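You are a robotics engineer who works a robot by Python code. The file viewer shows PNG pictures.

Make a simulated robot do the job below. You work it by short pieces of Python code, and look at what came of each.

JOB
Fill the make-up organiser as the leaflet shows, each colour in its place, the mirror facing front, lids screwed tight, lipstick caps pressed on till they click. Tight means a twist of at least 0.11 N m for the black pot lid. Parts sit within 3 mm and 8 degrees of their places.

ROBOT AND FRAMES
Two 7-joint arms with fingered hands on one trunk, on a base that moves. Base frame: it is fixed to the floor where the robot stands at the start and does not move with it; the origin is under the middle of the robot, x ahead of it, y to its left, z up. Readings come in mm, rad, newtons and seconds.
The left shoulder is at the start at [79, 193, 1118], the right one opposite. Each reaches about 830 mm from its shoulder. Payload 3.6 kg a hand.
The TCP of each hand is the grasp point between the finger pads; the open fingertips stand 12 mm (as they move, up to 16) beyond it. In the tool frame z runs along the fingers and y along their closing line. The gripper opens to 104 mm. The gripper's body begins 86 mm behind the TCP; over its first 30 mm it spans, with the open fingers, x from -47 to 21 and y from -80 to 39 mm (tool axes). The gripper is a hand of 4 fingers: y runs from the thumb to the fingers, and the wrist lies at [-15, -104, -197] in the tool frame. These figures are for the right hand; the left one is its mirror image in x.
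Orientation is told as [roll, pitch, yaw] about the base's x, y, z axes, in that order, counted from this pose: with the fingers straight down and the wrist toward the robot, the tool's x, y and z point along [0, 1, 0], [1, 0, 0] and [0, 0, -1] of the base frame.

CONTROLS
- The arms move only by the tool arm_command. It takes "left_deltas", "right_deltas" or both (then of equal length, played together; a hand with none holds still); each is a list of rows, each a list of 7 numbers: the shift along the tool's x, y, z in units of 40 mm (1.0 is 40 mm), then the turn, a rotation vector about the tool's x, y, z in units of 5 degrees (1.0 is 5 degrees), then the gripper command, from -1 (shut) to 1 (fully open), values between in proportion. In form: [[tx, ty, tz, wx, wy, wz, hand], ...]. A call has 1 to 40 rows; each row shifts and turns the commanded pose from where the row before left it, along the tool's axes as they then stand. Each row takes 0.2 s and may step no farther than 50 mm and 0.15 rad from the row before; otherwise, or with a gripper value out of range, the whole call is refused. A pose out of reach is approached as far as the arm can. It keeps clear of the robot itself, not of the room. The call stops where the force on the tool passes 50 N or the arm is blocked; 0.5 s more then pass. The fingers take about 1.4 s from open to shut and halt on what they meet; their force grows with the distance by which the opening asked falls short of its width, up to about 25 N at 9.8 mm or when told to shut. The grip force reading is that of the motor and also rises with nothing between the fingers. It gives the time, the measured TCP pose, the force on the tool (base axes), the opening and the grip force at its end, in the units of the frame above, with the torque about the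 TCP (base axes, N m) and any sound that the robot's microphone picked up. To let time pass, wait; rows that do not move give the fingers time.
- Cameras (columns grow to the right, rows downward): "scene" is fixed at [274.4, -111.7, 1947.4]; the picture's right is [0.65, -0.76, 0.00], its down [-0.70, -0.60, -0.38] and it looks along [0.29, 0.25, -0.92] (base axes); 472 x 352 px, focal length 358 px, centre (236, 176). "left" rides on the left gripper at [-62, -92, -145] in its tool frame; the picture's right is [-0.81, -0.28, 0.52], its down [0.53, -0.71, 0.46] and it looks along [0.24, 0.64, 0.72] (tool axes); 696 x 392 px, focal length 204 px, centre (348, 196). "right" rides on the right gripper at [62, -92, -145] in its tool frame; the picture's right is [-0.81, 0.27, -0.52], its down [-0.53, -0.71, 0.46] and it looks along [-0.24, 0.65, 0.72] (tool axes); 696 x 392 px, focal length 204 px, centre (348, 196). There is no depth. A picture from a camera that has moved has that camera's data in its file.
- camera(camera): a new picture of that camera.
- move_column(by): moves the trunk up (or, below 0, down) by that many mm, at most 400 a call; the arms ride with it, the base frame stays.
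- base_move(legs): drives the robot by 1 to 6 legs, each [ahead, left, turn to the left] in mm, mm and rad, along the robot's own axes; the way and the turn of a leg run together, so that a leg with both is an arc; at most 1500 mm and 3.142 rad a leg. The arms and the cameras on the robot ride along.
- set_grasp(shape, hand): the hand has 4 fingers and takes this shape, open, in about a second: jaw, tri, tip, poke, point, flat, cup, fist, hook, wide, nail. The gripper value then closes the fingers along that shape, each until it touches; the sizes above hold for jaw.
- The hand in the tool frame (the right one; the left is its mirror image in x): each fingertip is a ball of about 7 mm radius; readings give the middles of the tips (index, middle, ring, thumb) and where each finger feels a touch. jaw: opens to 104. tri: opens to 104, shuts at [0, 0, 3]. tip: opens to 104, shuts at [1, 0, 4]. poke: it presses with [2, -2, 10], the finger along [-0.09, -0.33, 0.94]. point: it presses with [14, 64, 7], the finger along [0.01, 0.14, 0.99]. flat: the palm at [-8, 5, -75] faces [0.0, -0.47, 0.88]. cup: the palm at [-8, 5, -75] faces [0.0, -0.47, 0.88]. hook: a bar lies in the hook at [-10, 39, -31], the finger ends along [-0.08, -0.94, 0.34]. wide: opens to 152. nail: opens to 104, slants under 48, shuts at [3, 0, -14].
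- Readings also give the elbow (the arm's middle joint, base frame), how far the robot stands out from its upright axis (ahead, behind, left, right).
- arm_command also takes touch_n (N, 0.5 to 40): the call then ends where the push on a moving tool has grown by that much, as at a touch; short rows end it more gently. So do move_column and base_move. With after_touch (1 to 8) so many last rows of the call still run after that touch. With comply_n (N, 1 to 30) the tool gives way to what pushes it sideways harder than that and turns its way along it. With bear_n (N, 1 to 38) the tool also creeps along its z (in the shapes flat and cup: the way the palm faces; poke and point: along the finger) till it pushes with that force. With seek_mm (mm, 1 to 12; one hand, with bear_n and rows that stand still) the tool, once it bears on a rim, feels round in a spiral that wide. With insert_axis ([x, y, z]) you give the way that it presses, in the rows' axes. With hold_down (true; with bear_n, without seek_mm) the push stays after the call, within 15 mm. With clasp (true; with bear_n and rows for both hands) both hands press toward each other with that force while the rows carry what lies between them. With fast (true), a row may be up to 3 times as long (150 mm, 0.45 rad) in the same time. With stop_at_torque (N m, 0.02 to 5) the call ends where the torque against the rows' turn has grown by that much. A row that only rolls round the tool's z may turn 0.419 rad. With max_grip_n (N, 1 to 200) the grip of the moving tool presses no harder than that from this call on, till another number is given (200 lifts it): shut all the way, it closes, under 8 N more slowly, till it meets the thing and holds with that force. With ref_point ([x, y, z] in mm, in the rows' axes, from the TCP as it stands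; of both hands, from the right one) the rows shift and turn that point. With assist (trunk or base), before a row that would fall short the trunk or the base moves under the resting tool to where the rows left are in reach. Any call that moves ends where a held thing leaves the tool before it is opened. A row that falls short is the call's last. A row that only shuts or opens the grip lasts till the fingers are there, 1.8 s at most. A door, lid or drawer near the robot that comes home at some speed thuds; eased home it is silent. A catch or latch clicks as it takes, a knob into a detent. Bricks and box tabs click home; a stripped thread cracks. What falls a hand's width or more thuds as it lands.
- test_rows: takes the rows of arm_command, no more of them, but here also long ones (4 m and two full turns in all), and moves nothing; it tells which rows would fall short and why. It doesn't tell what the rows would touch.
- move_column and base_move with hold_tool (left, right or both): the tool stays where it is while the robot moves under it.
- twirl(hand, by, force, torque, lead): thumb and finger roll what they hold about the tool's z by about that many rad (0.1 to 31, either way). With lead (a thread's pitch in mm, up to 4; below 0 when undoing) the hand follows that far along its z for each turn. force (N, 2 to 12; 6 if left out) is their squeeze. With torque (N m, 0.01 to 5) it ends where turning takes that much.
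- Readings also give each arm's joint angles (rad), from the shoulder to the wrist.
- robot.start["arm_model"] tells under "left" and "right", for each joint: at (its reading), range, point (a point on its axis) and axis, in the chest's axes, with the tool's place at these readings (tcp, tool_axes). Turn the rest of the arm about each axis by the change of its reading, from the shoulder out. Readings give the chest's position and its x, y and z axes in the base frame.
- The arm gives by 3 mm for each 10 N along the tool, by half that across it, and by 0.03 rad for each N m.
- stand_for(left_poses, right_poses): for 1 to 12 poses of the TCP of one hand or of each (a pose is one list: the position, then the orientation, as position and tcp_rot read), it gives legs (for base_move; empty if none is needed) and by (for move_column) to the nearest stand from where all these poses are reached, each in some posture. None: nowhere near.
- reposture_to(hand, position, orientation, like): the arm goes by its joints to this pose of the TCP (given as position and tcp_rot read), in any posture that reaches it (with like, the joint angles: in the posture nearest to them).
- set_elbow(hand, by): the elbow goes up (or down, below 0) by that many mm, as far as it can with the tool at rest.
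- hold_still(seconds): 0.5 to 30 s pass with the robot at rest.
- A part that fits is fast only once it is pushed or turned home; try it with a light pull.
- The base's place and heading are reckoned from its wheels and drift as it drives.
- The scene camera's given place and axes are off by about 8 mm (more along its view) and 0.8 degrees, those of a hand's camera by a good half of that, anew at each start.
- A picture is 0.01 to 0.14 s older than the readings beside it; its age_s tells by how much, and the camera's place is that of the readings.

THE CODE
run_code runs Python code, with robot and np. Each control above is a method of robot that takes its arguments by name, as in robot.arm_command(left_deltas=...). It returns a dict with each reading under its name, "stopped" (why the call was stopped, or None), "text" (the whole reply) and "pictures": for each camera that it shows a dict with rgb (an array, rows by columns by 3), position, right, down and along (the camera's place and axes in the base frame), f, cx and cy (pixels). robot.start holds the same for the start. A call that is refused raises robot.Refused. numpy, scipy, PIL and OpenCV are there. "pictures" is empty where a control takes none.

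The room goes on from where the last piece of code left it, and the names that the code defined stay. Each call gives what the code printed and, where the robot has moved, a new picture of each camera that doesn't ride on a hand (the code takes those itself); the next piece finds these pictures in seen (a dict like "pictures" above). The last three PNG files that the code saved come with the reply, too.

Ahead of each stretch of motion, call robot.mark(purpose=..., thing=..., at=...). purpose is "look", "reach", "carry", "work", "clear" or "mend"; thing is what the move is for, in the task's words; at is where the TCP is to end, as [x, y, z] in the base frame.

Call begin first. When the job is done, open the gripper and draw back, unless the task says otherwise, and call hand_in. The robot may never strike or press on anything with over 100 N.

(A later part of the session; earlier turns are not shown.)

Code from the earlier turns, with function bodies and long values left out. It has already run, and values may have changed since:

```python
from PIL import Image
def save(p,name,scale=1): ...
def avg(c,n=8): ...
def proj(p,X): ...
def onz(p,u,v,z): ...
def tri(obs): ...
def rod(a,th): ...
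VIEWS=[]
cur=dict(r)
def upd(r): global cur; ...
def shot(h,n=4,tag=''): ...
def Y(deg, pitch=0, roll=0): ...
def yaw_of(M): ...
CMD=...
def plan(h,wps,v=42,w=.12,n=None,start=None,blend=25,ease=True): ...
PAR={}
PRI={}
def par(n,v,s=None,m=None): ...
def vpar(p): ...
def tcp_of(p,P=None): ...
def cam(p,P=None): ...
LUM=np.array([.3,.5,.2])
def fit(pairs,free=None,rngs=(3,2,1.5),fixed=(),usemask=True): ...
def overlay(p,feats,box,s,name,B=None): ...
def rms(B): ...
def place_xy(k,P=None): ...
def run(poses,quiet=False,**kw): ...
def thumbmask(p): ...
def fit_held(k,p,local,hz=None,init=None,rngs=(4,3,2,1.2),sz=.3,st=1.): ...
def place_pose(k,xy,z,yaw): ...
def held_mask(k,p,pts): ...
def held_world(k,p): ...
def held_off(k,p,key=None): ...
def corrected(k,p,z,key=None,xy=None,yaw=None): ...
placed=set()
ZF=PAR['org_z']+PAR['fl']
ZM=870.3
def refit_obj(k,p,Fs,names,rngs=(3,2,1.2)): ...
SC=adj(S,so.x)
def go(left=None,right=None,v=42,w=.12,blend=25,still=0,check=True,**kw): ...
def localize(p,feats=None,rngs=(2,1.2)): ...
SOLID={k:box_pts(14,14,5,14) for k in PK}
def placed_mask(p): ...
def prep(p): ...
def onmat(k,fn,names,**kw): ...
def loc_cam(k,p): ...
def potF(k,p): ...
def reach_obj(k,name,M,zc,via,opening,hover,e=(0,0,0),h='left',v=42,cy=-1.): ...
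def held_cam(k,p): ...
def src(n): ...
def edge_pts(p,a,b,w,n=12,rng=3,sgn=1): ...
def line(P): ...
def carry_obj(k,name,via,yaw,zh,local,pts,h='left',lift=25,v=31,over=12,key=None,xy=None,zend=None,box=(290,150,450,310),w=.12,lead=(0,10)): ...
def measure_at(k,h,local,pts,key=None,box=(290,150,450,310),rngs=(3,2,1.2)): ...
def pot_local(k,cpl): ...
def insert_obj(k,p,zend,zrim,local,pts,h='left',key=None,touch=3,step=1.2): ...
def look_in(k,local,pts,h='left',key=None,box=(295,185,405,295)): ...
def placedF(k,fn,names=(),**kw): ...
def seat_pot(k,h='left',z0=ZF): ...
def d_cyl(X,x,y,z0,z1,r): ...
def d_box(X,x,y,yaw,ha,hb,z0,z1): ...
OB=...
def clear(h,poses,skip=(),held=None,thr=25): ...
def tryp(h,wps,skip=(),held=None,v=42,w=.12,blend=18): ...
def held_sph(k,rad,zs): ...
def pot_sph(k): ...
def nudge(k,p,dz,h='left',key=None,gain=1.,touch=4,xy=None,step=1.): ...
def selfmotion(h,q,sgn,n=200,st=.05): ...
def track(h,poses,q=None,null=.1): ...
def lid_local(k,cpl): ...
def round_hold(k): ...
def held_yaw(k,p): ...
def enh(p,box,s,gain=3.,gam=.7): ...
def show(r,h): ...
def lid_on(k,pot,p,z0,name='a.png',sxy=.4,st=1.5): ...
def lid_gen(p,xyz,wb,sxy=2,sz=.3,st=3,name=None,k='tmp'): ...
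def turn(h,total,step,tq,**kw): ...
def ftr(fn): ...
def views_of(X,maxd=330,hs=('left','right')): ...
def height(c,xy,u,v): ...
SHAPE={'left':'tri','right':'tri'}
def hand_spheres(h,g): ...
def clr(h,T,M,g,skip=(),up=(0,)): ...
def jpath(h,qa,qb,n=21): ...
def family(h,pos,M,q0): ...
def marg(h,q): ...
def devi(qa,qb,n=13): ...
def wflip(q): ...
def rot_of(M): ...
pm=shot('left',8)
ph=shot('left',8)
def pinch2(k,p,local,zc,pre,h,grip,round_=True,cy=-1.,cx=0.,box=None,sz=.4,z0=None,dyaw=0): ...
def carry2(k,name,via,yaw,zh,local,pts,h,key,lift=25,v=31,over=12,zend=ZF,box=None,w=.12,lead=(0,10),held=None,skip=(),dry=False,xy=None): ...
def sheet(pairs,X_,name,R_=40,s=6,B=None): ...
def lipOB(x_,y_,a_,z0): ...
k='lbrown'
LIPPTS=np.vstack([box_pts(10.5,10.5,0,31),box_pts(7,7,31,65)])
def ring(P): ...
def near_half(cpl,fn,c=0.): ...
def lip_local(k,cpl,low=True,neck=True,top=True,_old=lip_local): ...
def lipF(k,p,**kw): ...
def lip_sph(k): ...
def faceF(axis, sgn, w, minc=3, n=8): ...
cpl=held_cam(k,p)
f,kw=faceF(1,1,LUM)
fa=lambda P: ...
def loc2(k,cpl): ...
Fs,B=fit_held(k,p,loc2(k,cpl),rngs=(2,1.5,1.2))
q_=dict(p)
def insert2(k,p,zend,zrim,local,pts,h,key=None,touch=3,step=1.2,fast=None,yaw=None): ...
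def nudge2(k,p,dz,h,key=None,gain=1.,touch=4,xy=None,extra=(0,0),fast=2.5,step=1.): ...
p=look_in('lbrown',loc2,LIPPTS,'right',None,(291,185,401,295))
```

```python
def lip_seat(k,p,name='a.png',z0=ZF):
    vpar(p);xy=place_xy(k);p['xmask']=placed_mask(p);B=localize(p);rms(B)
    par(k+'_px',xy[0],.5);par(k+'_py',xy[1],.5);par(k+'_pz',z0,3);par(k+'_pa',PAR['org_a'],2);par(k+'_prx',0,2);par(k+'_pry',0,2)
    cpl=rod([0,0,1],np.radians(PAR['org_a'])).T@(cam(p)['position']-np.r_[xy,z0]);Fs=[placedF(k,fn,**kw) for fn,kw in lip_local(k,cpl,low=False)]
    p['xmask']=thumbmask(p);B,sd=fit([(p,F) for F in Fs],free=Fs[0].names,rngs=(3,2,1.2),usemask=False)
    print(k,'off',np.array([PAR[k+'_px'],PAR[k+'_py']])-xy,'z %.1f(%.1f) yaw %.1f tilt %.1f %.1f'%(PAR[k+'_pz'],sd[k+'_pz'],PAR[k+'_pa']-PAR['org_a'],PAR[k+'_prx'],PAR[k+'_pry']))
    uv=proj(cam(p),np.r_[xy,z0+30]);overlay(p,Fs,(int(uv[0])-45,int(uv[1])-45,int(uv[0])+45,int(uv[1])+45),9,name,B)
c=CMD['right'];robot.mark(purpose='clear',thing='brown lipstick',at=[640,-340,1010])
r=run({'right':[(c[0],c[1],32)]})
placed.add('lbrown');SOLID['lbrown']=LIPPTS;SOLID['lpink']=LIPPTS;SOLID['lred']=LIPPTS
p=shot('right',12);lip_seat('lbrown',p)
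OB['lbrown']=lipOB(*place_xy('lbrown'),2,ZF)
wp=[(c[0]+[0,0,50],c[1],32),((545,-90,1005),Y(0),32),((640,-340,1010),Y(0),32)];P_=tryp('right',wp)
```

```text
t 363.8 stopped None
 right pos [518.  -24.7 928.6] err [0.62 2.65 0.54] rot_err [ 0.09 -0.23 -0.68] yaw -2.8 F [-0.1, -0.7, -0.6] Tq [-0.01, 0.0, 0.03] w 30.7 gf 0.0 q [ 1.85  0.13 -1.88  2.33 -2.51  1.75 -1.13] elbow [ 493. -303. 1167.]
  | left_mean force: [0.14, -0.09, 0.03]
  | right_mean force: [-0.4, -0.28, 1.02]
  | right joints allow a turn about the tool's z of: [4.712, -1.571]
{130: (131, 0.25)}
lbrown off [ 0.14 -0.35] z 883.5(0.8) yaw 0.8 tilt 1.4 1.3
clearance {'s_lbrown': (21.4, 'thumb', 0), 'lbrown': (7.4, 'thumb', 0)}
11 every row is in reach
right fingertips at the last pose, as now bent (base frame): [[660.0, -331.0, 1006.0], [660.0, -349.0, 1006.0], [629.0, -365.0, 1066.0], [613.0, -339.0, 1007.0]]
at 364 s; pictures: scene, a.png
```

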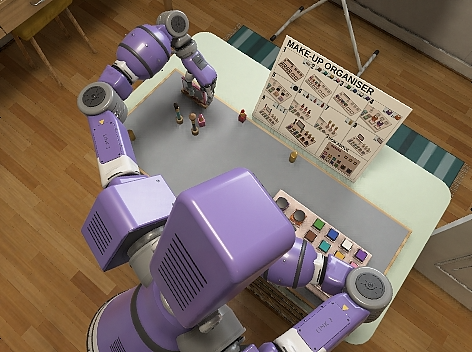

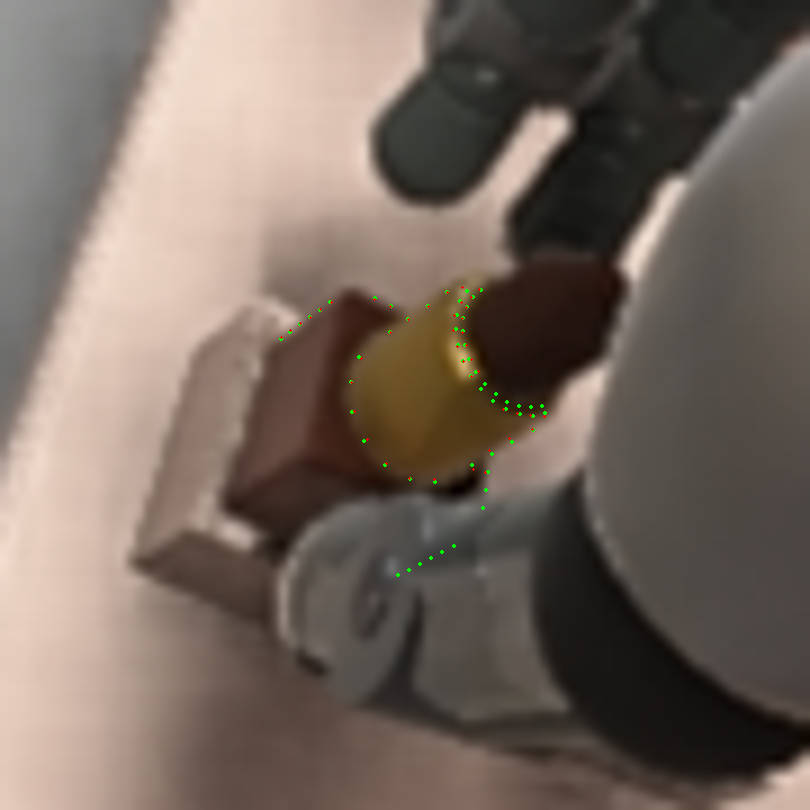

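```python
r=go(right=wp,blend=16)
k='lpink';Mg=Y(-82,-10);par('lpink_a',-34,5)
tg=np.array([PAR[k+'_x'],PAR[k+'_y'],ZM+41])-Mg@np.array([0,1.2,3.4])
robot.mark(purpose='reach',thing='pink lipstick',at=list(tg))
upd(robot.set_grasp(shape='tri',hand='left'));CMD['left'][2]=104;SHAPE['left']='tri'
wl=[(tg+[1,0,55],Mg,38),(tg+[.7,0,.5],Mg,34)]
P_=tryp('left',wl,v=24,blend=8)
r=go(left=wl,v=24,blend=8)
p=shot('left',10);vpar(p);Fs=lipF(k,p);B,sd=refit_obj(k,p,Fs,[k+'_x',k+'_y',k+'_a'],rngs=(3,2,1.2));T,M=tcp_of(p)
print([round(PAR[k+'_'+n],2) for n in'xya'],T,yaw_of(M),[len(b['idx']) for b in B],cur['left_fingertips'])
overlay(p,Fs,(300,185,410,295),9,'a.png',B);save(p,'b.png',2)
```

```text
t 366.3 stopped None
 right pos [ 635.2 -340.6 1011.4] err [-4.8 -0.6  1.4] rot_err [ 0.11 -0.06 -0.74] yaw -0.7 F [-0.6, 0.5, 0.4] Tq [-0.02, -0.01, 0.0] w 30.5 gf 0.1 q [ 2.02  1.1  -1.66  2.04 -2.03  1.04 -2.32] elbow [ 289. -508. 1223.]
  | right joints allow a turn about the tool's z of: [5.76, -0.349]
clearance {'brK': (19.9, 'index', 4), 'lpink': (6.7, 'middle', 6), 'brT': (23.3, 'thumb', 5), 'cupK': (24.5, 'index', 6)}
7 every row is in reach
left fingertips at the last pose, as now bent (base frame): [[688.0, 305.0, 914.0], [705.0, 307.0, 910.0], [721.0, 376.0, 966.0], [679.0, 424.0, 913.0]]
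t 370.0 stopped None
 left pos [686.3 364.7 916.5] err [-1.88  0.02  1.35] rot_err [-0.05 -0.04  0.12] yaw -81.9 F [0.0, 1.0, 0.6] Tq [-0.01, 0.04, -0.05] w 33.9 gf 0.1 q [ 1.09  1.37 -0.83  1.11  2.15 -1.5  -1.51] elbow [ 440.  434. 1167.]
  | left joints allow a turn about the tool's z of: [1.571, -1.047]
[np.float64(685.94), np.float64(362.78), np.float64(-32.75)] [687.24 364.4  916.03] -81.89274394732199 [30, 15, 13, 14] [[-8.2, 24.1, 3.7], [8.1, 22.6, 2.8], [24.8, -6.5, -55.4], [-0.3, -24.3, 2.5]]
at 370 s; pictures: scene, a.png, b.png
```

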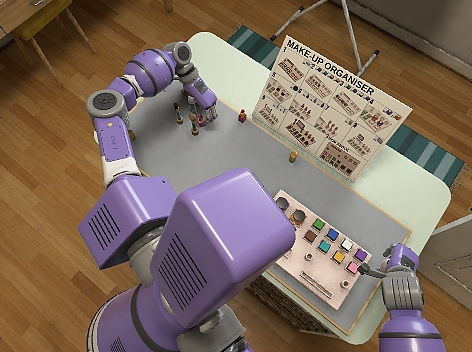

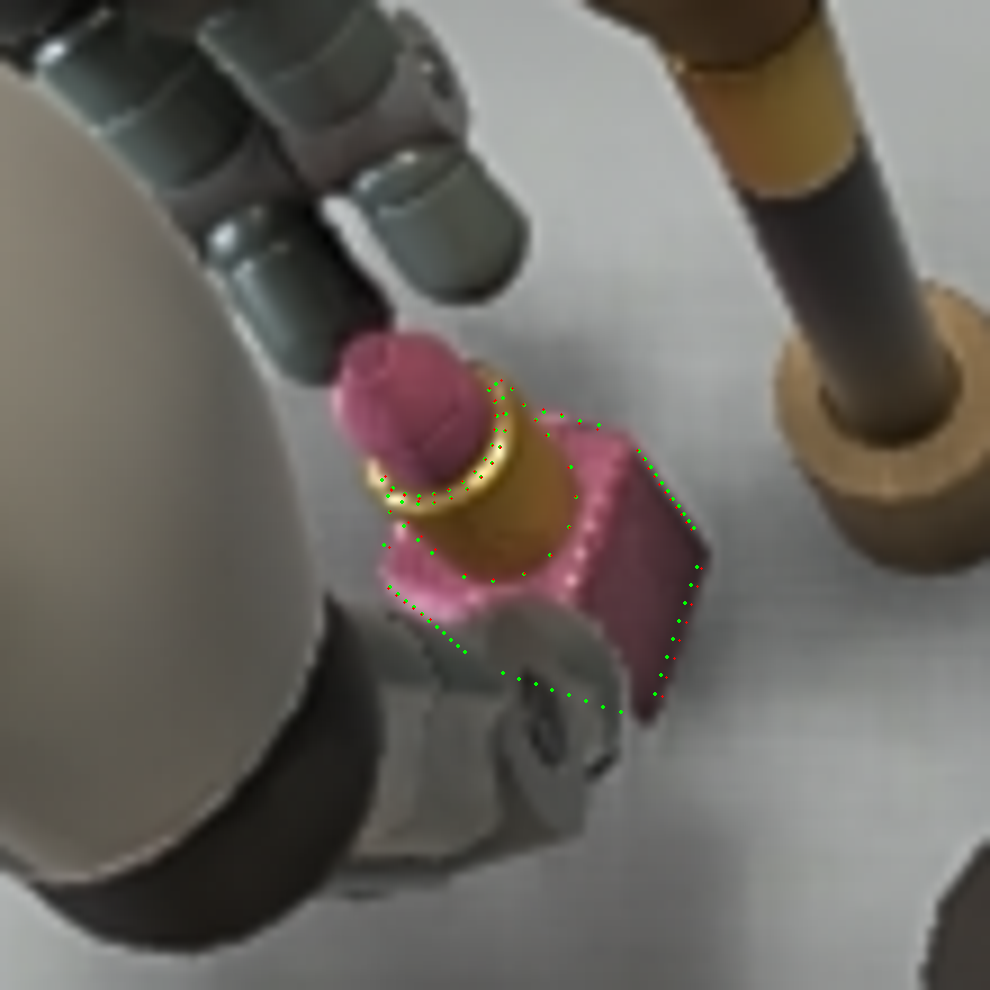

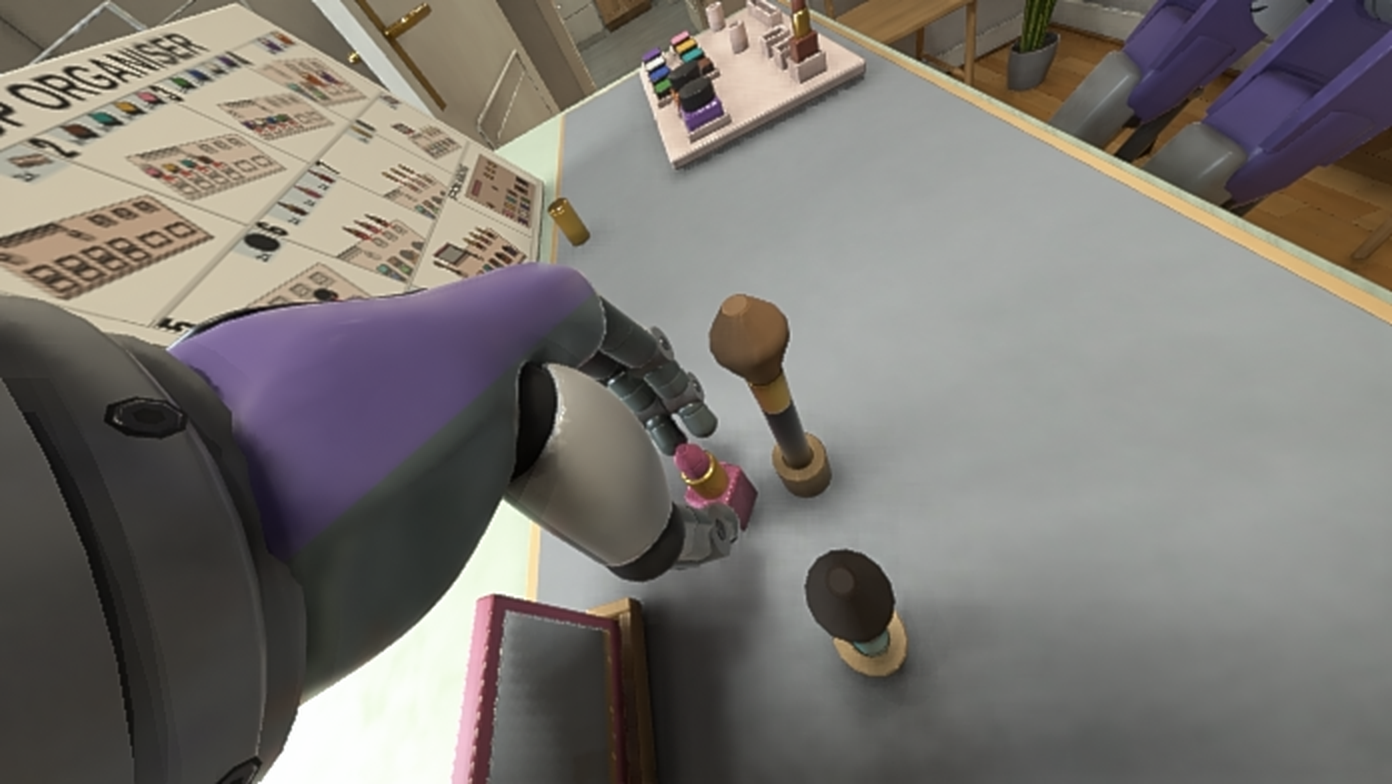

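```python
p_pre=p
p=pinch2('lpink',p,lip_local,41,24,'left',12,round_=False,cy=.3,box=(300,185,410,295))
for n in('rx','ry'): PRI[k+'_h'+n]=(PRI[k+'_h'+n][0],3)
Fs,B=fit_held(k,p,lip_local(k,held_cam(k,p)),rngs=(3,2,1.2));overlay(p,Fs,(315,200,395,280),12,'a.png',B);X,W=held_world(k,p);print(X,np.degrees(W[:2,2]))
```

```text
correction [-0.76 -1.23 -1.38]
t 371.5 stopped None
 left pos [686.9 364.2 914.9] err [-0.53  0.75  1.13] rot_err [ 0.07 -0.08  0.12] yaw -81.9 F [0.6, -0.6, 0.6] Tq [0.0, -0.03, -0.05] w 8.5 gf 11.6 q [ 1.08  1.37 -0.83  1.12  2.15 -1.49 -1.51] elbow [ 440.  434. 1167.]
  | left_touch: [[-5.7, 6.0, 3.2], [4.5, 6.7, 6.8], -, [-0.4, -8.6, 3.2]]
  | left joints allow a turn about the tool's z of: [1.571, -1.047]
[[-9.4, 10.3, 3.8], [8.9, 9.8, 4.7], [25.0, -6.7, -57.7], [-0.6, -13.0, 2.6]]
lpink in hand: x 6.79(0.18) y -0.18(0.28) z 43.73(0.38) a -45.46(1.72) rx 0.44(0.25) ry 9.80(0.18) n 54 res 0.12
lpink in hand: x 6.92(0.18) y -1.19(0.26) z 43.88(0.39) a -39.73(1.50) rx 1.72(0.27) ry 9.82(0.20) n 56 res 0.06
[685.48 364.91 870.26] [ 0.39 -1.66]
at 371 s; pictures: scene, a.png
```

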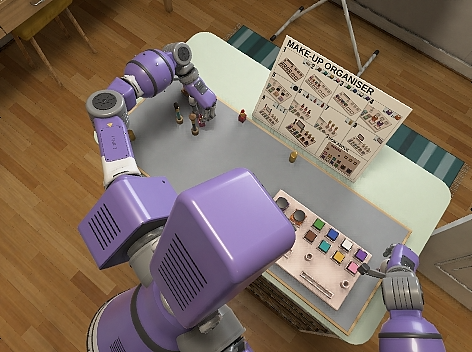

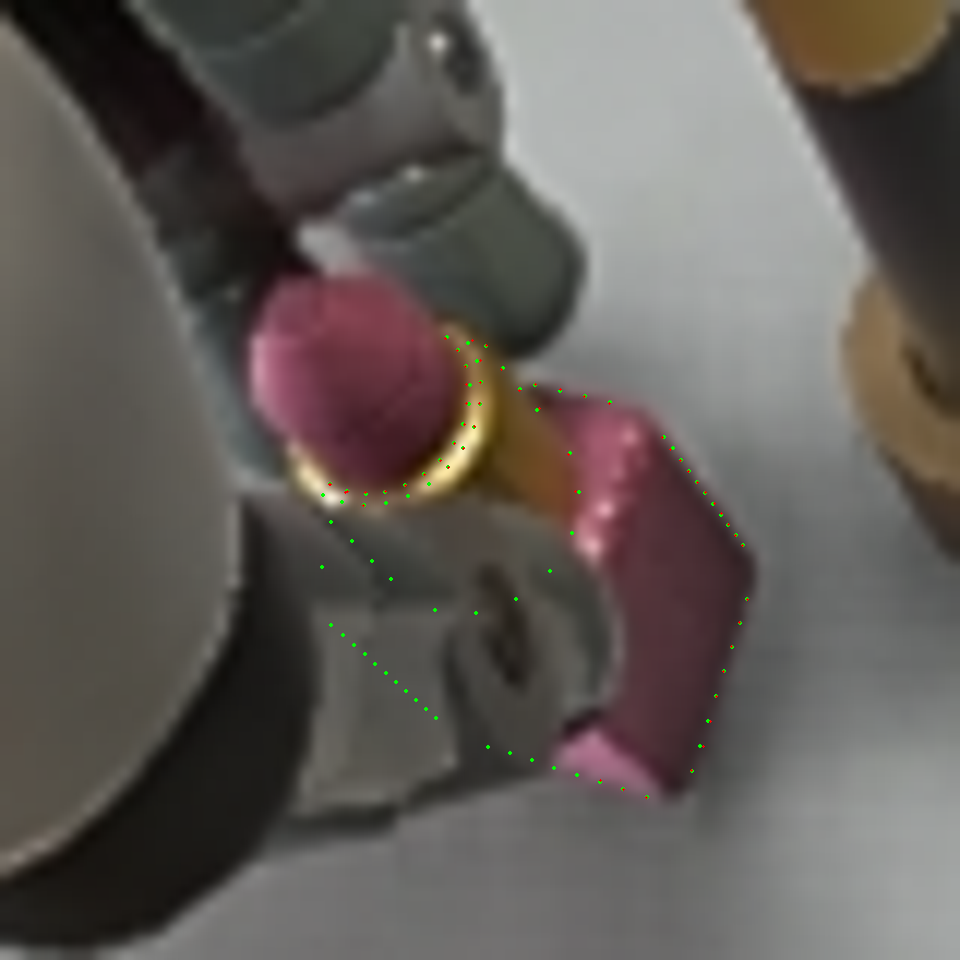

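```python
yl=PAR['org_a']-180
tp,Mp=place_pose(k,place_xy(k),907.5,yl);print(tp,yaw_of(Mp))
via=[((692,300,955),Y(-88,-10),0),((630,110,975),Y(-120,-10),0),((568,-55,976),Mp,0)]
carry2(k,'pink lipstick',via,yl,907.5,lip_local,LIPPTS,'left','lpink',lift=28,over=16,lead=(8,0),held=lip_sph(k),dry=True)
wp=[(CMD['left'][0]+[0,0,28],None,0)]+via+[(tp+[8,0,16],Mp,0),(tp,Mp,0)]
for q_,e,el in track('left',plan('left',wp,31,.12,blend=14),null=0.05)[::3]: print(q_.round(2),round(e,1),el.round())
```

```text
[520.31 -77.55 951.93] -138.04062911477118
clearance {'mat': (1.9, 'held', 0), 'brK': (17.8, 'thumb', 2), 'cupK': (8.7, 'held', 0), 'ppot': (14.5, 'held', 14), 's_lpink': (8.0, 'held', 18), 'lbrown': (25.0, 'held', 17), 'org': (23.5, 'held', 18)}
19 every row is in reach
left fingertips at the last pose, as now bent (base frame): [[507.0, -76.0, 952.0], [519.0, -90.0, 949.0], [550.0, -96.0, 1005.0], [530.0, -68.0, 950.0]]
[ 1.09  1.37 -0.81  1.13  2.14 -1.51 -1.49] 0.0 [ 439.  434. 1167.]
[ 1.17  1.34 -0.78  1.34  2.07 -1.54 -1.32] 0.0 [ 450.  428. 1165.]
[ 1.23  1.25 -0.81  1.59  2.02 -1.57 -1.22] 0.0 [ 469.  413. 1151.]
[ 1.36  1.08 -0.91  1.73  1.97 -1.63 -1.13] 0.0 [ 507.  376. 1134.]
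[ 1.47  0.88 -1.04  1.8   1.95 -1.6  -1.04] 0.0 [ 545.  325. 1123.]
[ 1.56  0.64 -1.18  1.77  1.93 -1.56 -0.99] 0.0 [ 578.  255. 1119.]
[ 1.53  0.6  -1.26  1.88  1.87 -1.43 -0.88] 0.0 [ 578.  242. 1107.]
at 371 s; pictures: scene
```

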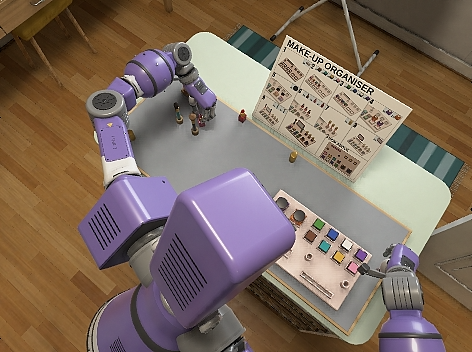

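```python
via=[((695,300,955),Y(-86,-10),0),((626,110,978),Y(-120,-10),0),((566,-55,980),Mp,0)]
p=carry2(k,'pink lipstick',via,yl,907.5,lip_local,LIPPTS,'left','lpink',lift=28,over=16,lead=(8,0))
```

```text
t 375.7 stopped None
 left pos [520.9 -77.7 955. ] err [ 0.59 -1.35  1.87] rot_err [-0.09  0.15  0.19] yaw -137.9 F [0.7, 0.2, -0.5] Tq [-0.02, -0.04, 0.01] w 7.7 gf 11.8 q [ 1.39  0.55 -1.09  1.89  1.77 -1.56 -0.84] elbow [ 565.  233. 1076.]
  | left_touch: [[-5.3, 5.7, 3.0], [6.0, 6.3, 5.2], -, [-0.3, -7.1, 2.4]]
  | left joints allow a turn about the tool's z of: [2.443, -3.316]
{133: (92, 0.08)}
lpink in hand: x 3.68(0.18) y -3.18(0.22) z 43.85(0.38) a -36.60(1.41) rx 5.04(0.27) ry 4.59(0.21) n 49 res 0.07
off from place [-1.16  3.33]  z 910.6  yaw off 3.17 tilt [ 1.17 -5.89]
[0.44, -0.15, 0.28, -0.59, -0.07, 2.65] [[-8.2, 8.8, 4.3], [8.6, 9.1, 4.6], [25.7, -3.2, -65.1], [-0.8, -12.1, 2.0]]
at 376 s; pictures: scene, a.png
```

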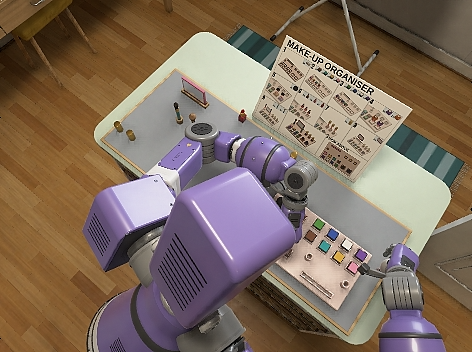

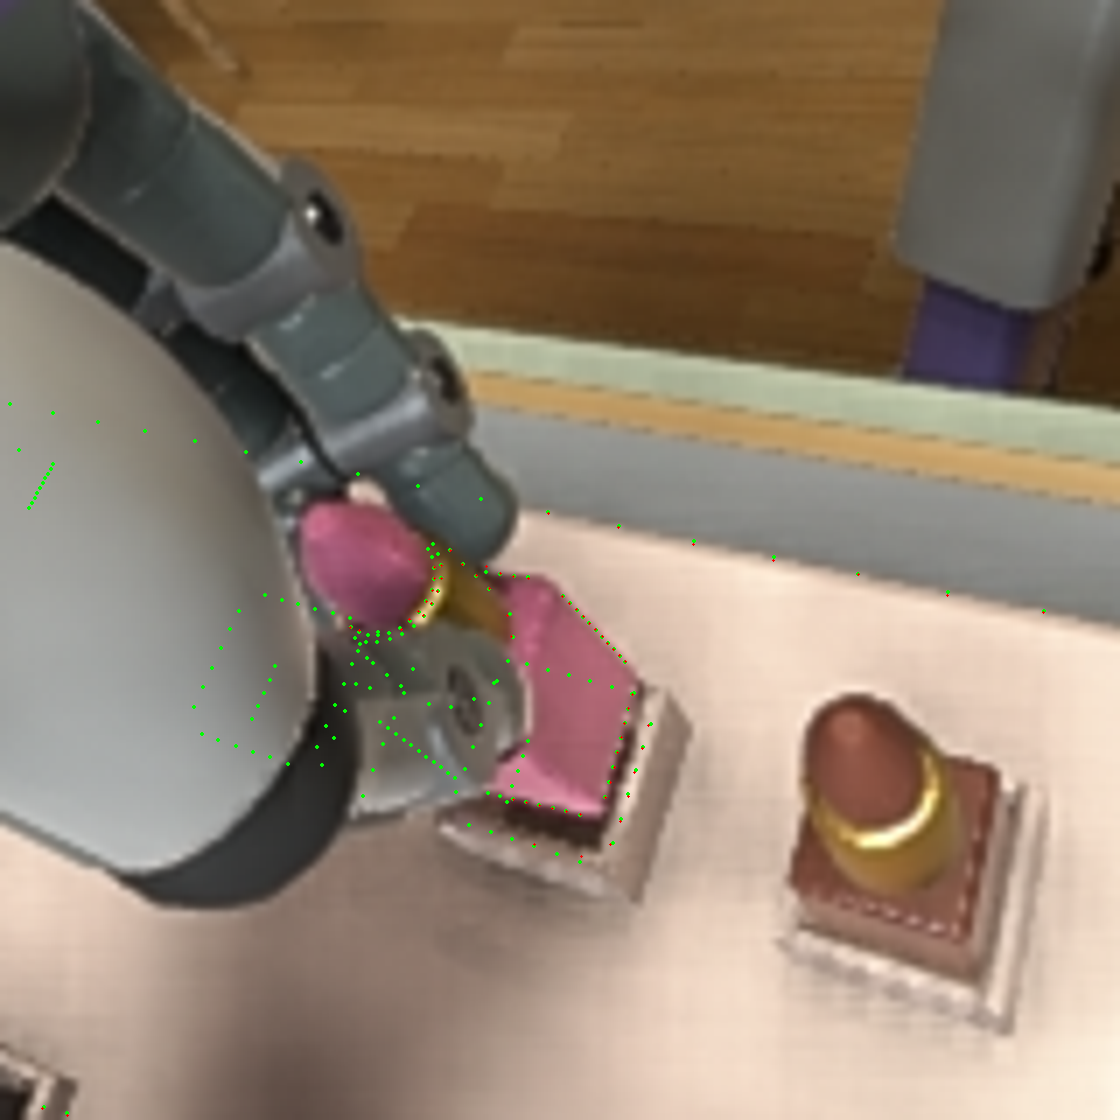

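```python
for n in('rx','ry','x','y','a'): PRI[k+'_h'+n]=(PAR[k+'_h'+n],3 if n!='a' else 6)
p=shot('left',16);vpar(p);p['xmask']=held_mask(k,p,LIPPTS)|placed_mask(p);B=localize(p);rms(B);Fs,B=fit_held(k,p,lip_local(k,held_cam(k,p)),rngs=(2,1.2))
overlay(p,Fs,(320,205,400,285),11,'b.png',B)
def lip_mid(k,cpl): return lip_local(k,cpl)
p=insert2('lpink',p,885.8,900.4,lip_mid,LIPPTS,'left',fast=2.5)
```

```text
{134: (90, 0.09)}
lpink in hand: x 3.69(0.17) y -3.24(0.22) z 43.85(0.38) a -36.22(1.39) rx 5.12(0.27) ry 4.60(0.21) n 49 res 0.06
off from place [-1.03  3.38]  z 910.6  yaw off 3.52 tilt [ 1.11 -5.93]
t 378.9 stopped stopped in row 12 (left hand): the force on the tool changed by as much as was asked; the commanded pose now lies on the row's line, as far along as the tool got
 left pos [520.7 -77.4 930.5] err [ 0.19 -2.22  1.36] rot_err [-0.06 -0.02 -0.03] yaw -141.9 F [-1.0, 0.3, 0.3] Tq [-0.05, 0.0, 0.03] w 8.2 gf 12.1 q [ 1.32  0.58 -1.07  1.89  1.75 -1.51 -1.02] elbow [ 556.  246. 1063.]
  | left_touch: [[-4.7, 5.7, 3.1], [5.1, 6.8, 6.9], -, [-0.4, -6.9, 2.7]]
  | left joints allow a turn about the tool's z of: [2.443, -3.316]
  | stopped in row 12 (left hand): the force on the tool changed by as much as was asked; the commanded pose now lies on the row's line, as far along as the tool got
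{135: (76, 0.18)}
lpink in hand: x 2.54(0.31) y -2.83(0.63) z 43.74(0.40) a -37.59(2.68) rx 4.26(0.74) ry 3.84(0.40) n 31 res 0.14
off from place [0.1  0.73]  z 886.8  yaw off -1.65 tilt [ 0.88 -0.08]
at 379 s; pictures: scene, b.png, a.png
```

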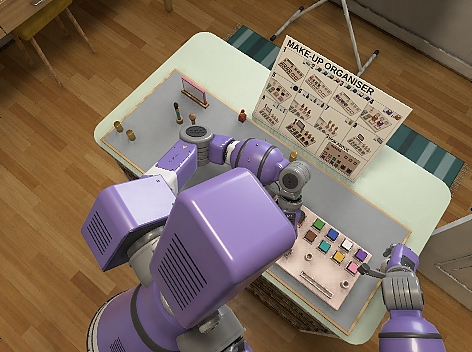

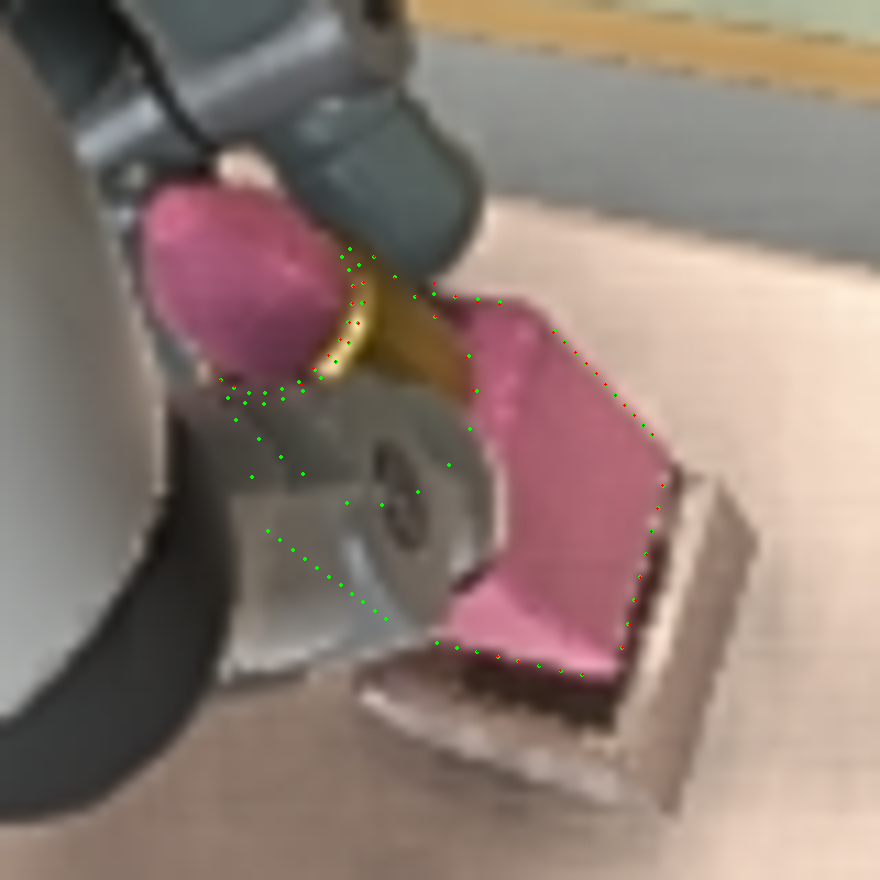

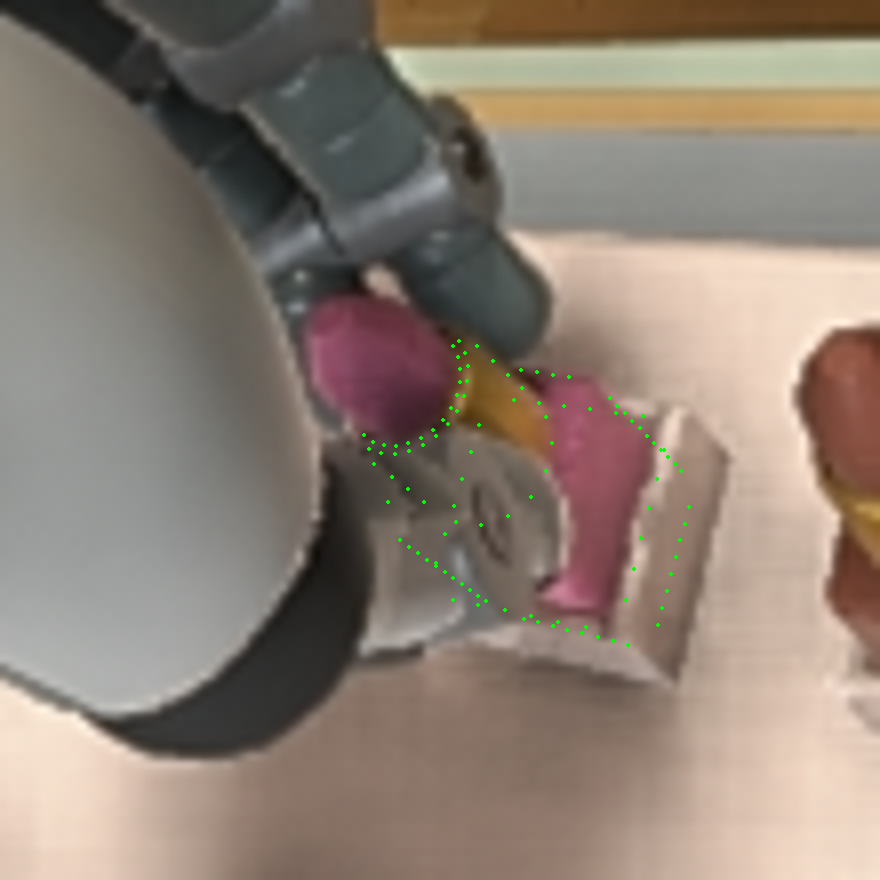

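```python
c=CMD['left'];robot.mark(purpose='clear',thing='pink lipstick',at=list(c[0]+[0,0,50]))
r=run({'left':[(c[0],c[1],30)]})
placed.add('lpink');p=shot('left',12);lip_seat('lpink',p);OB['lpink']=lipOB(*place_xy('lpink'),2,ZF)
TR=tri([(cam(pm),258,25.5),(cam(ph),177,62.5)]);BR=tri([(cam(pm),376,110),(cam(VIEWS[131]),272,91)]);print(TR,BR)
ims=[np.array(overlay(pm,[],(280,270,340,320),12,None))]
uv=proj(SC,np.array([793.6,269.4,900]));ps_=avg('scene',8);print(uv)
ims.append(np.array(Image.fromarray(np.clip(ps_['rgb'],0,255).astype(np.uint8)).crop((int(uv[0])-15,int(uv[1])-12,int(uv[0])+15,int(uv[1])+13)).resize((720,600),Image.BICUBIC)))
Image.fromarray(np.hstack(ims)).save('b.png')
```

```text
t 380.3 stopped None
 left pos [520.8 -77.3 930.4] err [ 0.29 -2.12  1.26] rot_err [-0.   0.1 -0.1] yaw -141.9 F [0.2, -1.1, 0.7] Tq [-0.02, 0.06, 0.01] w 31.1 gf 0.0 q [ 1.32  0.58 -1.07  1.89  1.75 -1.51 -1.02] elbow [ 556.  246. 1063.]
  | left_mean force: [-0.05, -0.18, 0.34]
  | right_mean force: [-0.06, 0.09, 0.03]
  | left joints allow a turn about the tool's z of: [2.443, -3.316]
{136: (79, 0.15)}
lpink off [-0.56 -0.09] z 886.9(0.9) yaw 0.3 tilt -0.6 0.6
(array([1001.  , -153.92, 1123.79]), [[-0.5, -0.6], [0.5, 0.5]]) (array([ 850.71, -160.84,  864.86]), [[-0.1, -0.0], [0.1, 0.0]])
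[242.58 114.82]
at 380 s; pictures: scene, a.png, b.png
```

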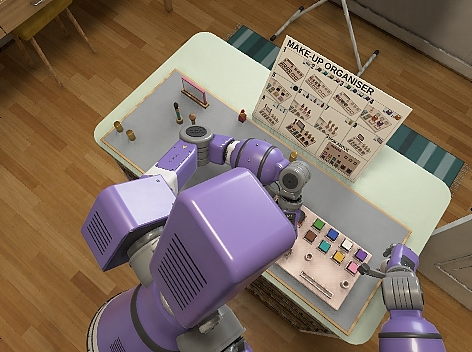

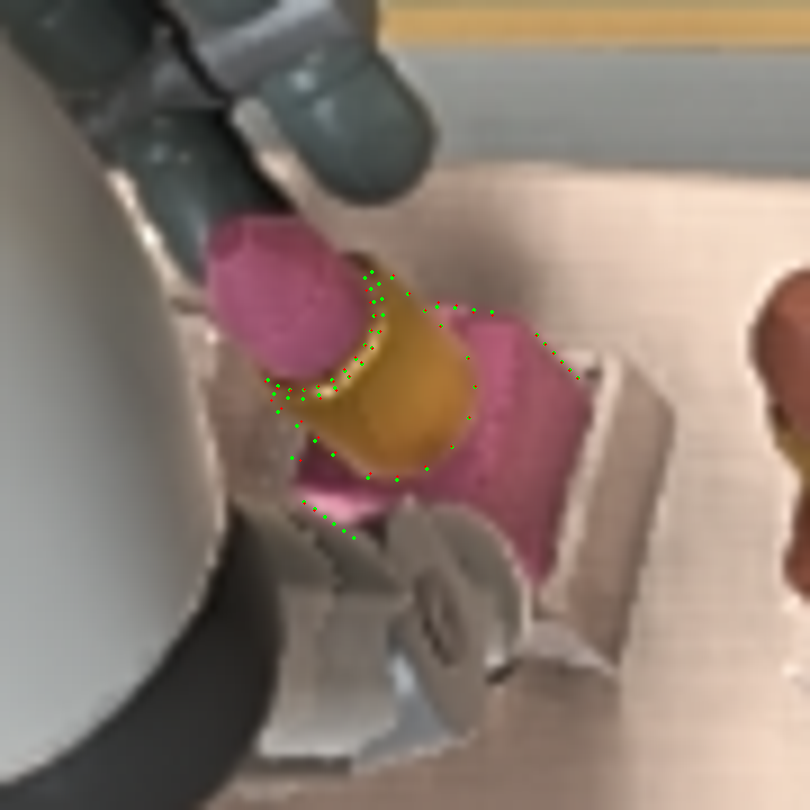

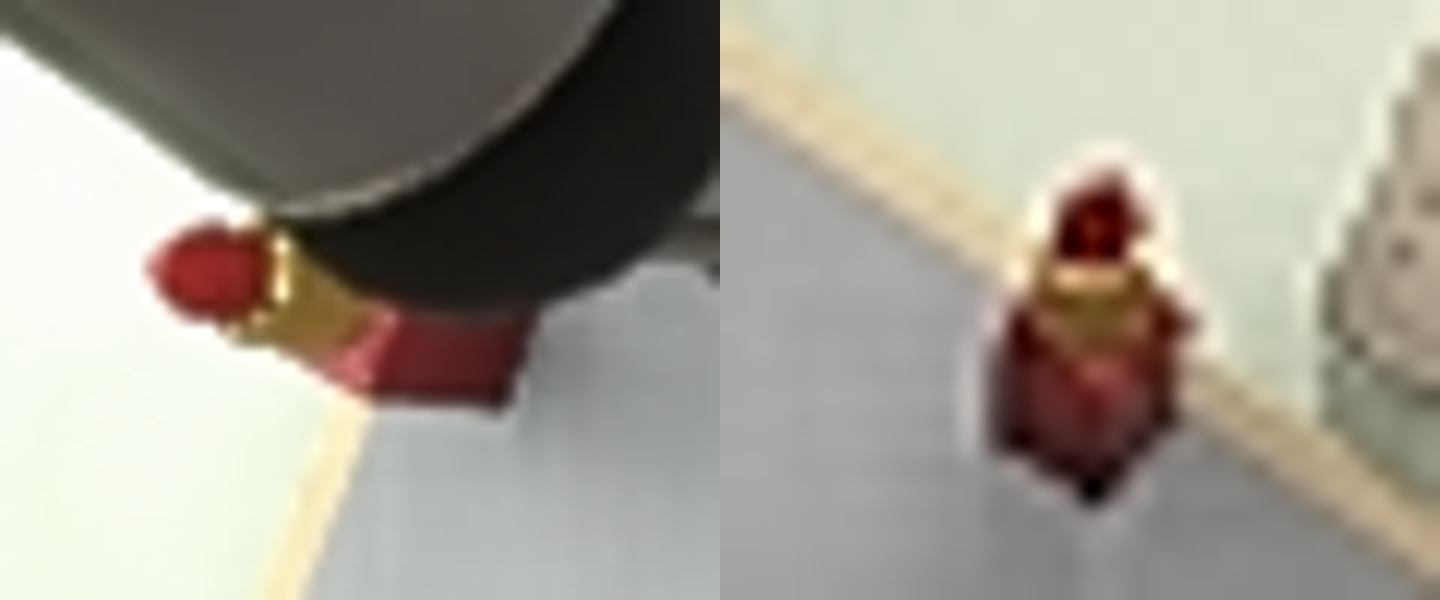

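```python
c=cam(pm);b1=onz(c,280+505/12,270+410/12,ZM);b2=onz(c,280+537/12,270+320/12,ZM);e=(b2-b1)/np.linalg.norm(b2-b1);n_=np.array([-e[1],e[0],0]);n_*=np.sign(n_@(b1-c['position']));ctr=b1+e*10.2+n_*10.2
print(b1,b2,ctr,np.degrees(np.arctan2(e[1],e[0])),height(c,ctr[:2],280+150/12,270+268/12))
k='lred';par(k+'_x',ctr[0],3);par(k+'_y',ctr[1],3);par(k+'_a',(np.degrees(np.arctan2(e[1],e[0]))+45)%90-45,10)
Fs=lipF(k,pm);B,sd=refit_obj(k,pm,Fs,[k+'_x',k+'_y',k+'_a'],rngs=(2,1.5,1.2));print({n:(round(PAR[n],2),round(sd[n],2)) for n in sd})
overlay(pm,Fs,(280,270,340,320),12,'a.png',B)
for u,v in((720+0,0),): pass
print([onz(SC,227+x_/24,102+y_/24,ZM).round(1) for x_,y_ in((1000-720,445),(1092-720,505),(1170-720,425))])
nl=np.array([-np.cos(np.radians(30))*np.cos(np.radians(2)),-np.cos(np.radians(30))*np.sin(np.radians(2)),np.sin(np.radians(30))])
OB['leaflet']=lambda X:np.hypot(np.maximum((X-[850.7,-160.8,864.9])@nl,0),np.maximum(np.maximum(X[:,1]-268,-165-X[:,1]),0))
```

```text
[780.78 276.96 870.3 ] [781.37 265.07 870.3 ] [791.47 267.27 870.3 ] -87.18078019490926 [791.05 268.63 935.66]
{'lred_x': (np.float64(792.06), np.float64(1.11)), 'lred_y': (np.float64(267.31), np.float64(1.37)), 'lred_a': (np.float64(1.96), np.float64(8.32))}
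[array([781.4, 275.7, 870.3]), array([782.4, 259.1, 870.3]), array([800.1, 259. , 870.3])]
at 380 s; pictures: a.png
```

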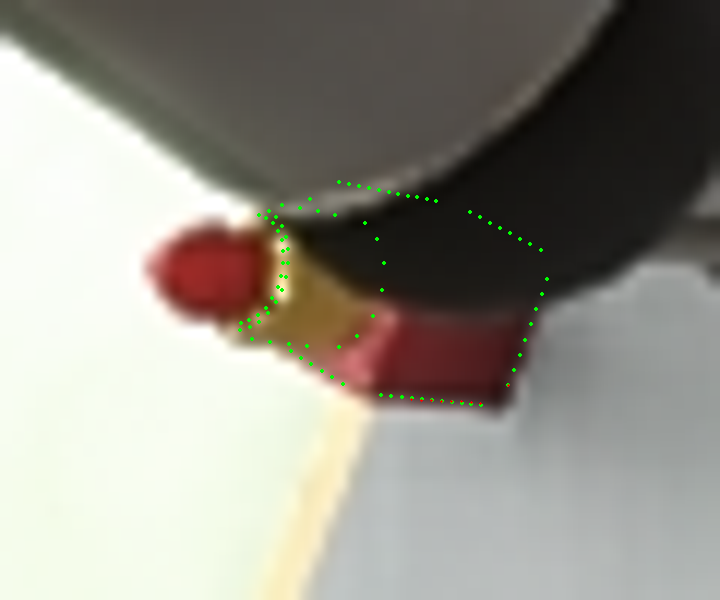

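```python
par('lred_x',791.6,3);par('lred_y',267.8,3);par('lred_a',2,6);OB['lred']=lipOB(791.6,267.8,2,ZM)
c=CMD['left'];Mg=Y(-68);tg=np.array([791.6,267.8,ZM+40])-Mg@np.array([0,.3,3.4])
via=[(c[0]+[0,0,55],c[1],30),((570,-30,1000),Y(-130),34),((755,225,985),Mg,38)]
P_=tryp('left',via+[(tg+[0,0,45],Mg,38),(tg,Mg,38)])
for q_,e,el in track('left',P_,null=0.05)[::3]: print(q_.round(2),round(e,1),el.round())
r=reach_obj('lred','red lipstick',Mg,40,via,38,45,cy=.3)
p=shot('left',10);vpar(p);Fs=lipF(k,p);B,sd=refit_obj(k,p,Fs,[k+'_x',k+'_y',k+'_a'],rngs=(4,3,2,1.2));T,M=tcp_of(p)
print([round(PAR[k+'_'+n],2) for n in'xya'],T,yaw_of(M),[len(b['idx']) for b in B],cur['left_fingertips'])
overlay(p,Fs,(300,185,410,295),9,'a.png',B);save(p,'b.png',2)
```

```text
clearance {'s_lpink': (20.4, 'thumb', 0), 'lbrown': (21.3, 'thumb', 0), 'lpink': (5.1, 'middle', 0), 'lred': (7.4, 'middle', 16)}
17 every row is in reach
left fingertips at the last pose, as now bent (base frame): [[791.0, 245.0, 910.0], [807.0, 251.0, 910.0], [812.0, 284.0, 970.0], [783.0, 290.0, 911.0]]
[ 1.36  0.59 -1.08  1.91  1.79 -1.51 -0.99] 0.0 [ 558.  248. 1069.]
[ 1.49  0.78 -1.03  2.    1.84 -1.46 -0.89] 0.0 [ 559.  299. 1118.]
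[ 1.44  1.06 -0.97  1.96  1.87 -1.35 -0.89] 0.0 [ 515.  372. 1142.]
[ 1.37  1.25 -0.92  1.83  1.9  -1.25 -0.89] 0.0 [ 476.  410. 1163.]
[ 1.33  1.33 -0.89  1.62  1.9  -1.16 -0.85] 0.0 [ 458.  425. 1173.]
[ 1.28  1.2  -0.87  1.23  1.91 -1.18 -1.1 ] 0.0 [ 480.  404. 1146.]
t 384.1 stopped None
 left pos [790.5 267.9 913.7] err [-0.99 -0.18 -0.5 ] rot_err [-0.02  0.05 -0.18] yaw -68.2 F [0.4, 1.1, -0.4] Tq [0.03, -0.03, -0.03] w 38.5 gf 0.0 q [ 1.17  1.17 -0.74  1.23  1.85 -1.2  -1.11] elbow [ 478.  402. 1131.]
  | left joints allow a turn about the tool's z of: [0.873, -4.014]
[np.float64(791.36), np.float64(269.08), np.float64(2.65)] [789.87 268.06 913.68] -68.15396244926774 [29, 14, 10, 13] [[-9.2, 25.8, 4.8], [8.6, 25.9, 4.1], [25.5, -6.9, -54.7], [-0.2, -27.5, 3.1]]
at 384 s; pictures: scene, a.png, b.png
```

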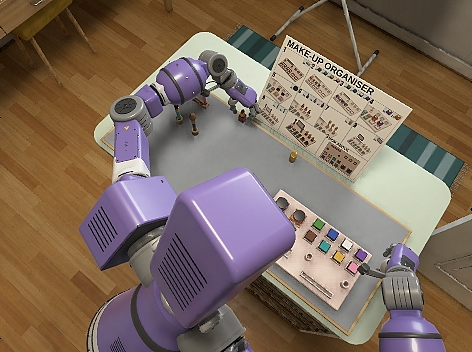

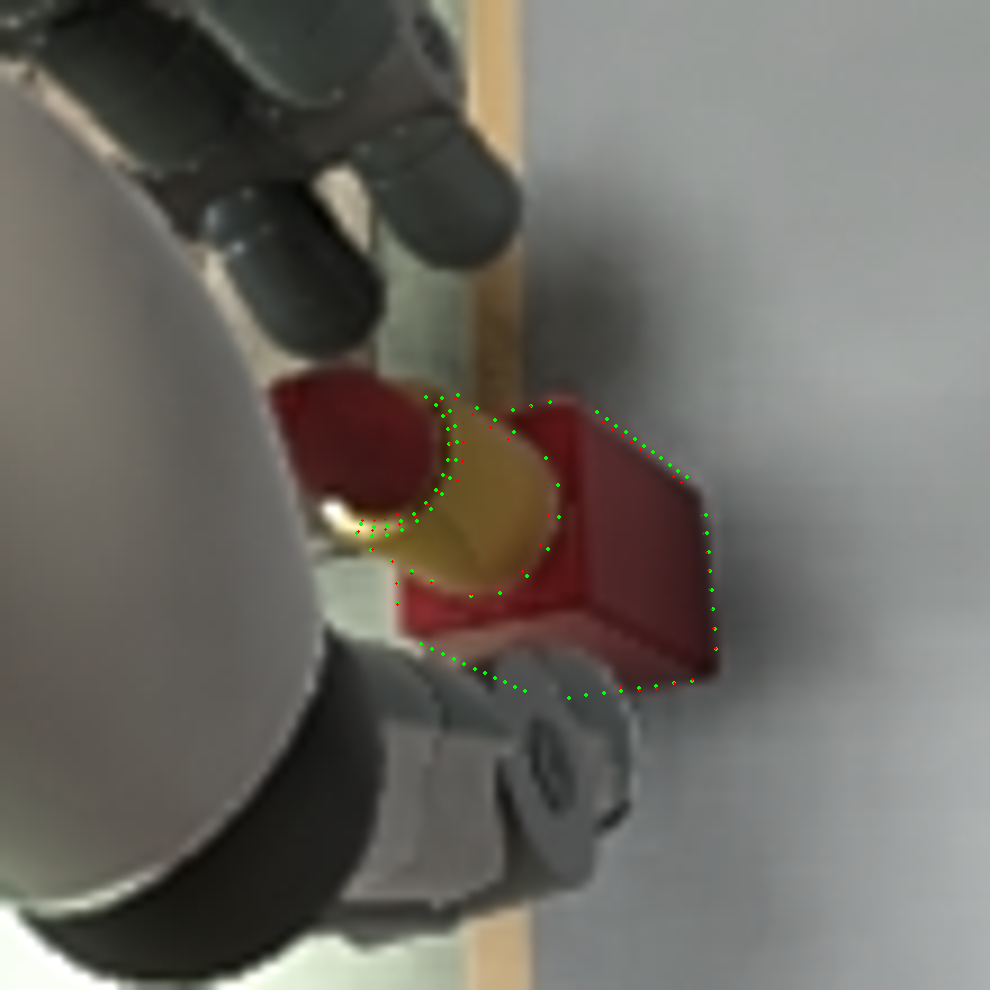

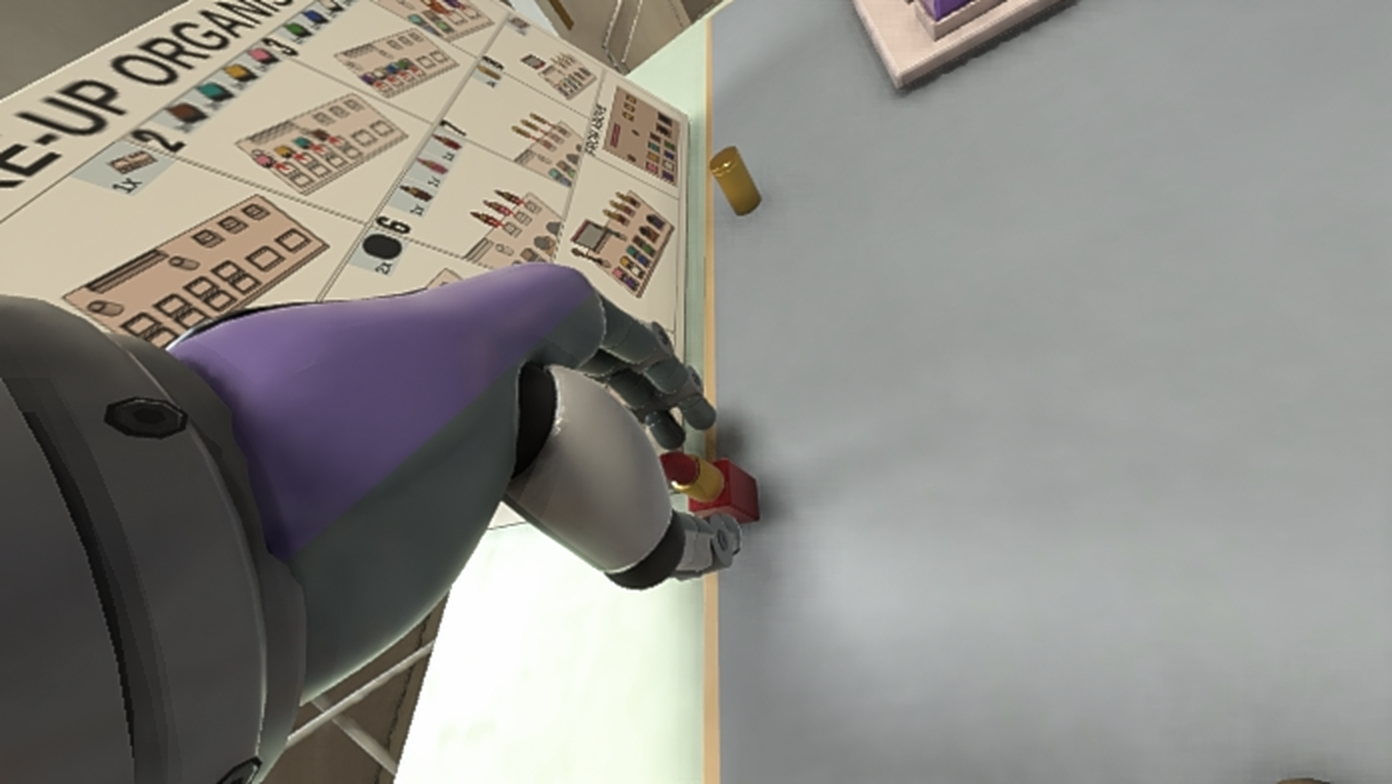

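```python
p=pinch2('lred',p,lip_local,40,24,'left',12,round_=False,cy=-.3,box=(300,185,410,295))
for n in('rx','ry'): PRI[k+'_h'+n]=(PRI[k+'_h'+n][0],3)
Fs,B=fit_held(k,p,lip_local(k,held_cam(k,p)),rngs=(3,2,1.2));overlay(p,Fs,(315,200,395,280),12,'a.png',B);X,W=held_world(k,p);print(X,np.degrees(W[:2,2]))
tp,Mp=place_pose(k,place_xy(k),907.5,yl);print(tp,yaw_of(Mp))
via=[((740,215,958),Y(-82),0),((600,50,978),Y(-130),0),((568,-100,978),Mp,0)]
carry2(k,'red lipstick',via,yl,907.5,lip_local,LIPPTS,'left','lred',lift=25,over=16,lead=(8,0),held=lip_sph(k),dry=True)
```

```text
correction [1.61 0.74 0.02]
t 386.0 stopped None
 left pos [793.  269.  914.5] err [-0.09  0.18  0.28] rot_err [ 0.08  0.1  -0.18] yaw -68.2 F [0.0, 0.1, 0.5] Tq [0.0, 0.02, 0.02] w 10.0 gf 6.0 q [ 1.18  1.16 -0.74  1.22  1.84 -1.21 -1.11] elbow [ 477.  398. 1129.]
  | left_touch: [[-4.1, 2.8, 3.8], [4.8, 3.8, 3.9], -, [0.9, -10.3, 2.1]]
  | left joints allow a turn about the tool's z of: [0.873, -4.014]
[[-9.7, 7.3, 4.3], [9.2, 9.4, 3.7], [25.5, -6.9, -54.7], [0.5, -16.6, 3.4]]
lred in hand: x 1.35(0.15) y -1.77(0.22) z 43.78(0.38) a -11.37(1.42) rx -0.66(0.18) ry 0.00(0.18) n 53 res 0.20
lred in hand: x 1.36(0.16) y -1.54(0.22) z 43.66(0.39) a -11.51(1.34) rx -1.13(0.21) ry 0.03(0.21) n 52 res 0.17
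[793.01 270.89 870.1 ] [-0.44  0.99]
[ 518.93 -126.25  951.12] -166.4089213590085
clearance {'mat': (3.2, 'held', 0), 'ppot': (15.7, 'held', 13), 'opot': (24.8, 'held', 15), 's_lred': (8.0, 'held', 19), 'lpink': (24.9, 'held', 18), 'org': (23.5, 'held', 19)}
20 every row is in reach
left fingertips at the last pose, as now bent (base frame): [[511.0, -118.0, 949.0], [513.0, -136.0, 950.0], [532.0, -148.0, 1008.0], [536.0, -121.0, 950.0]]
at 386 s; pictures: scene, a.png
```

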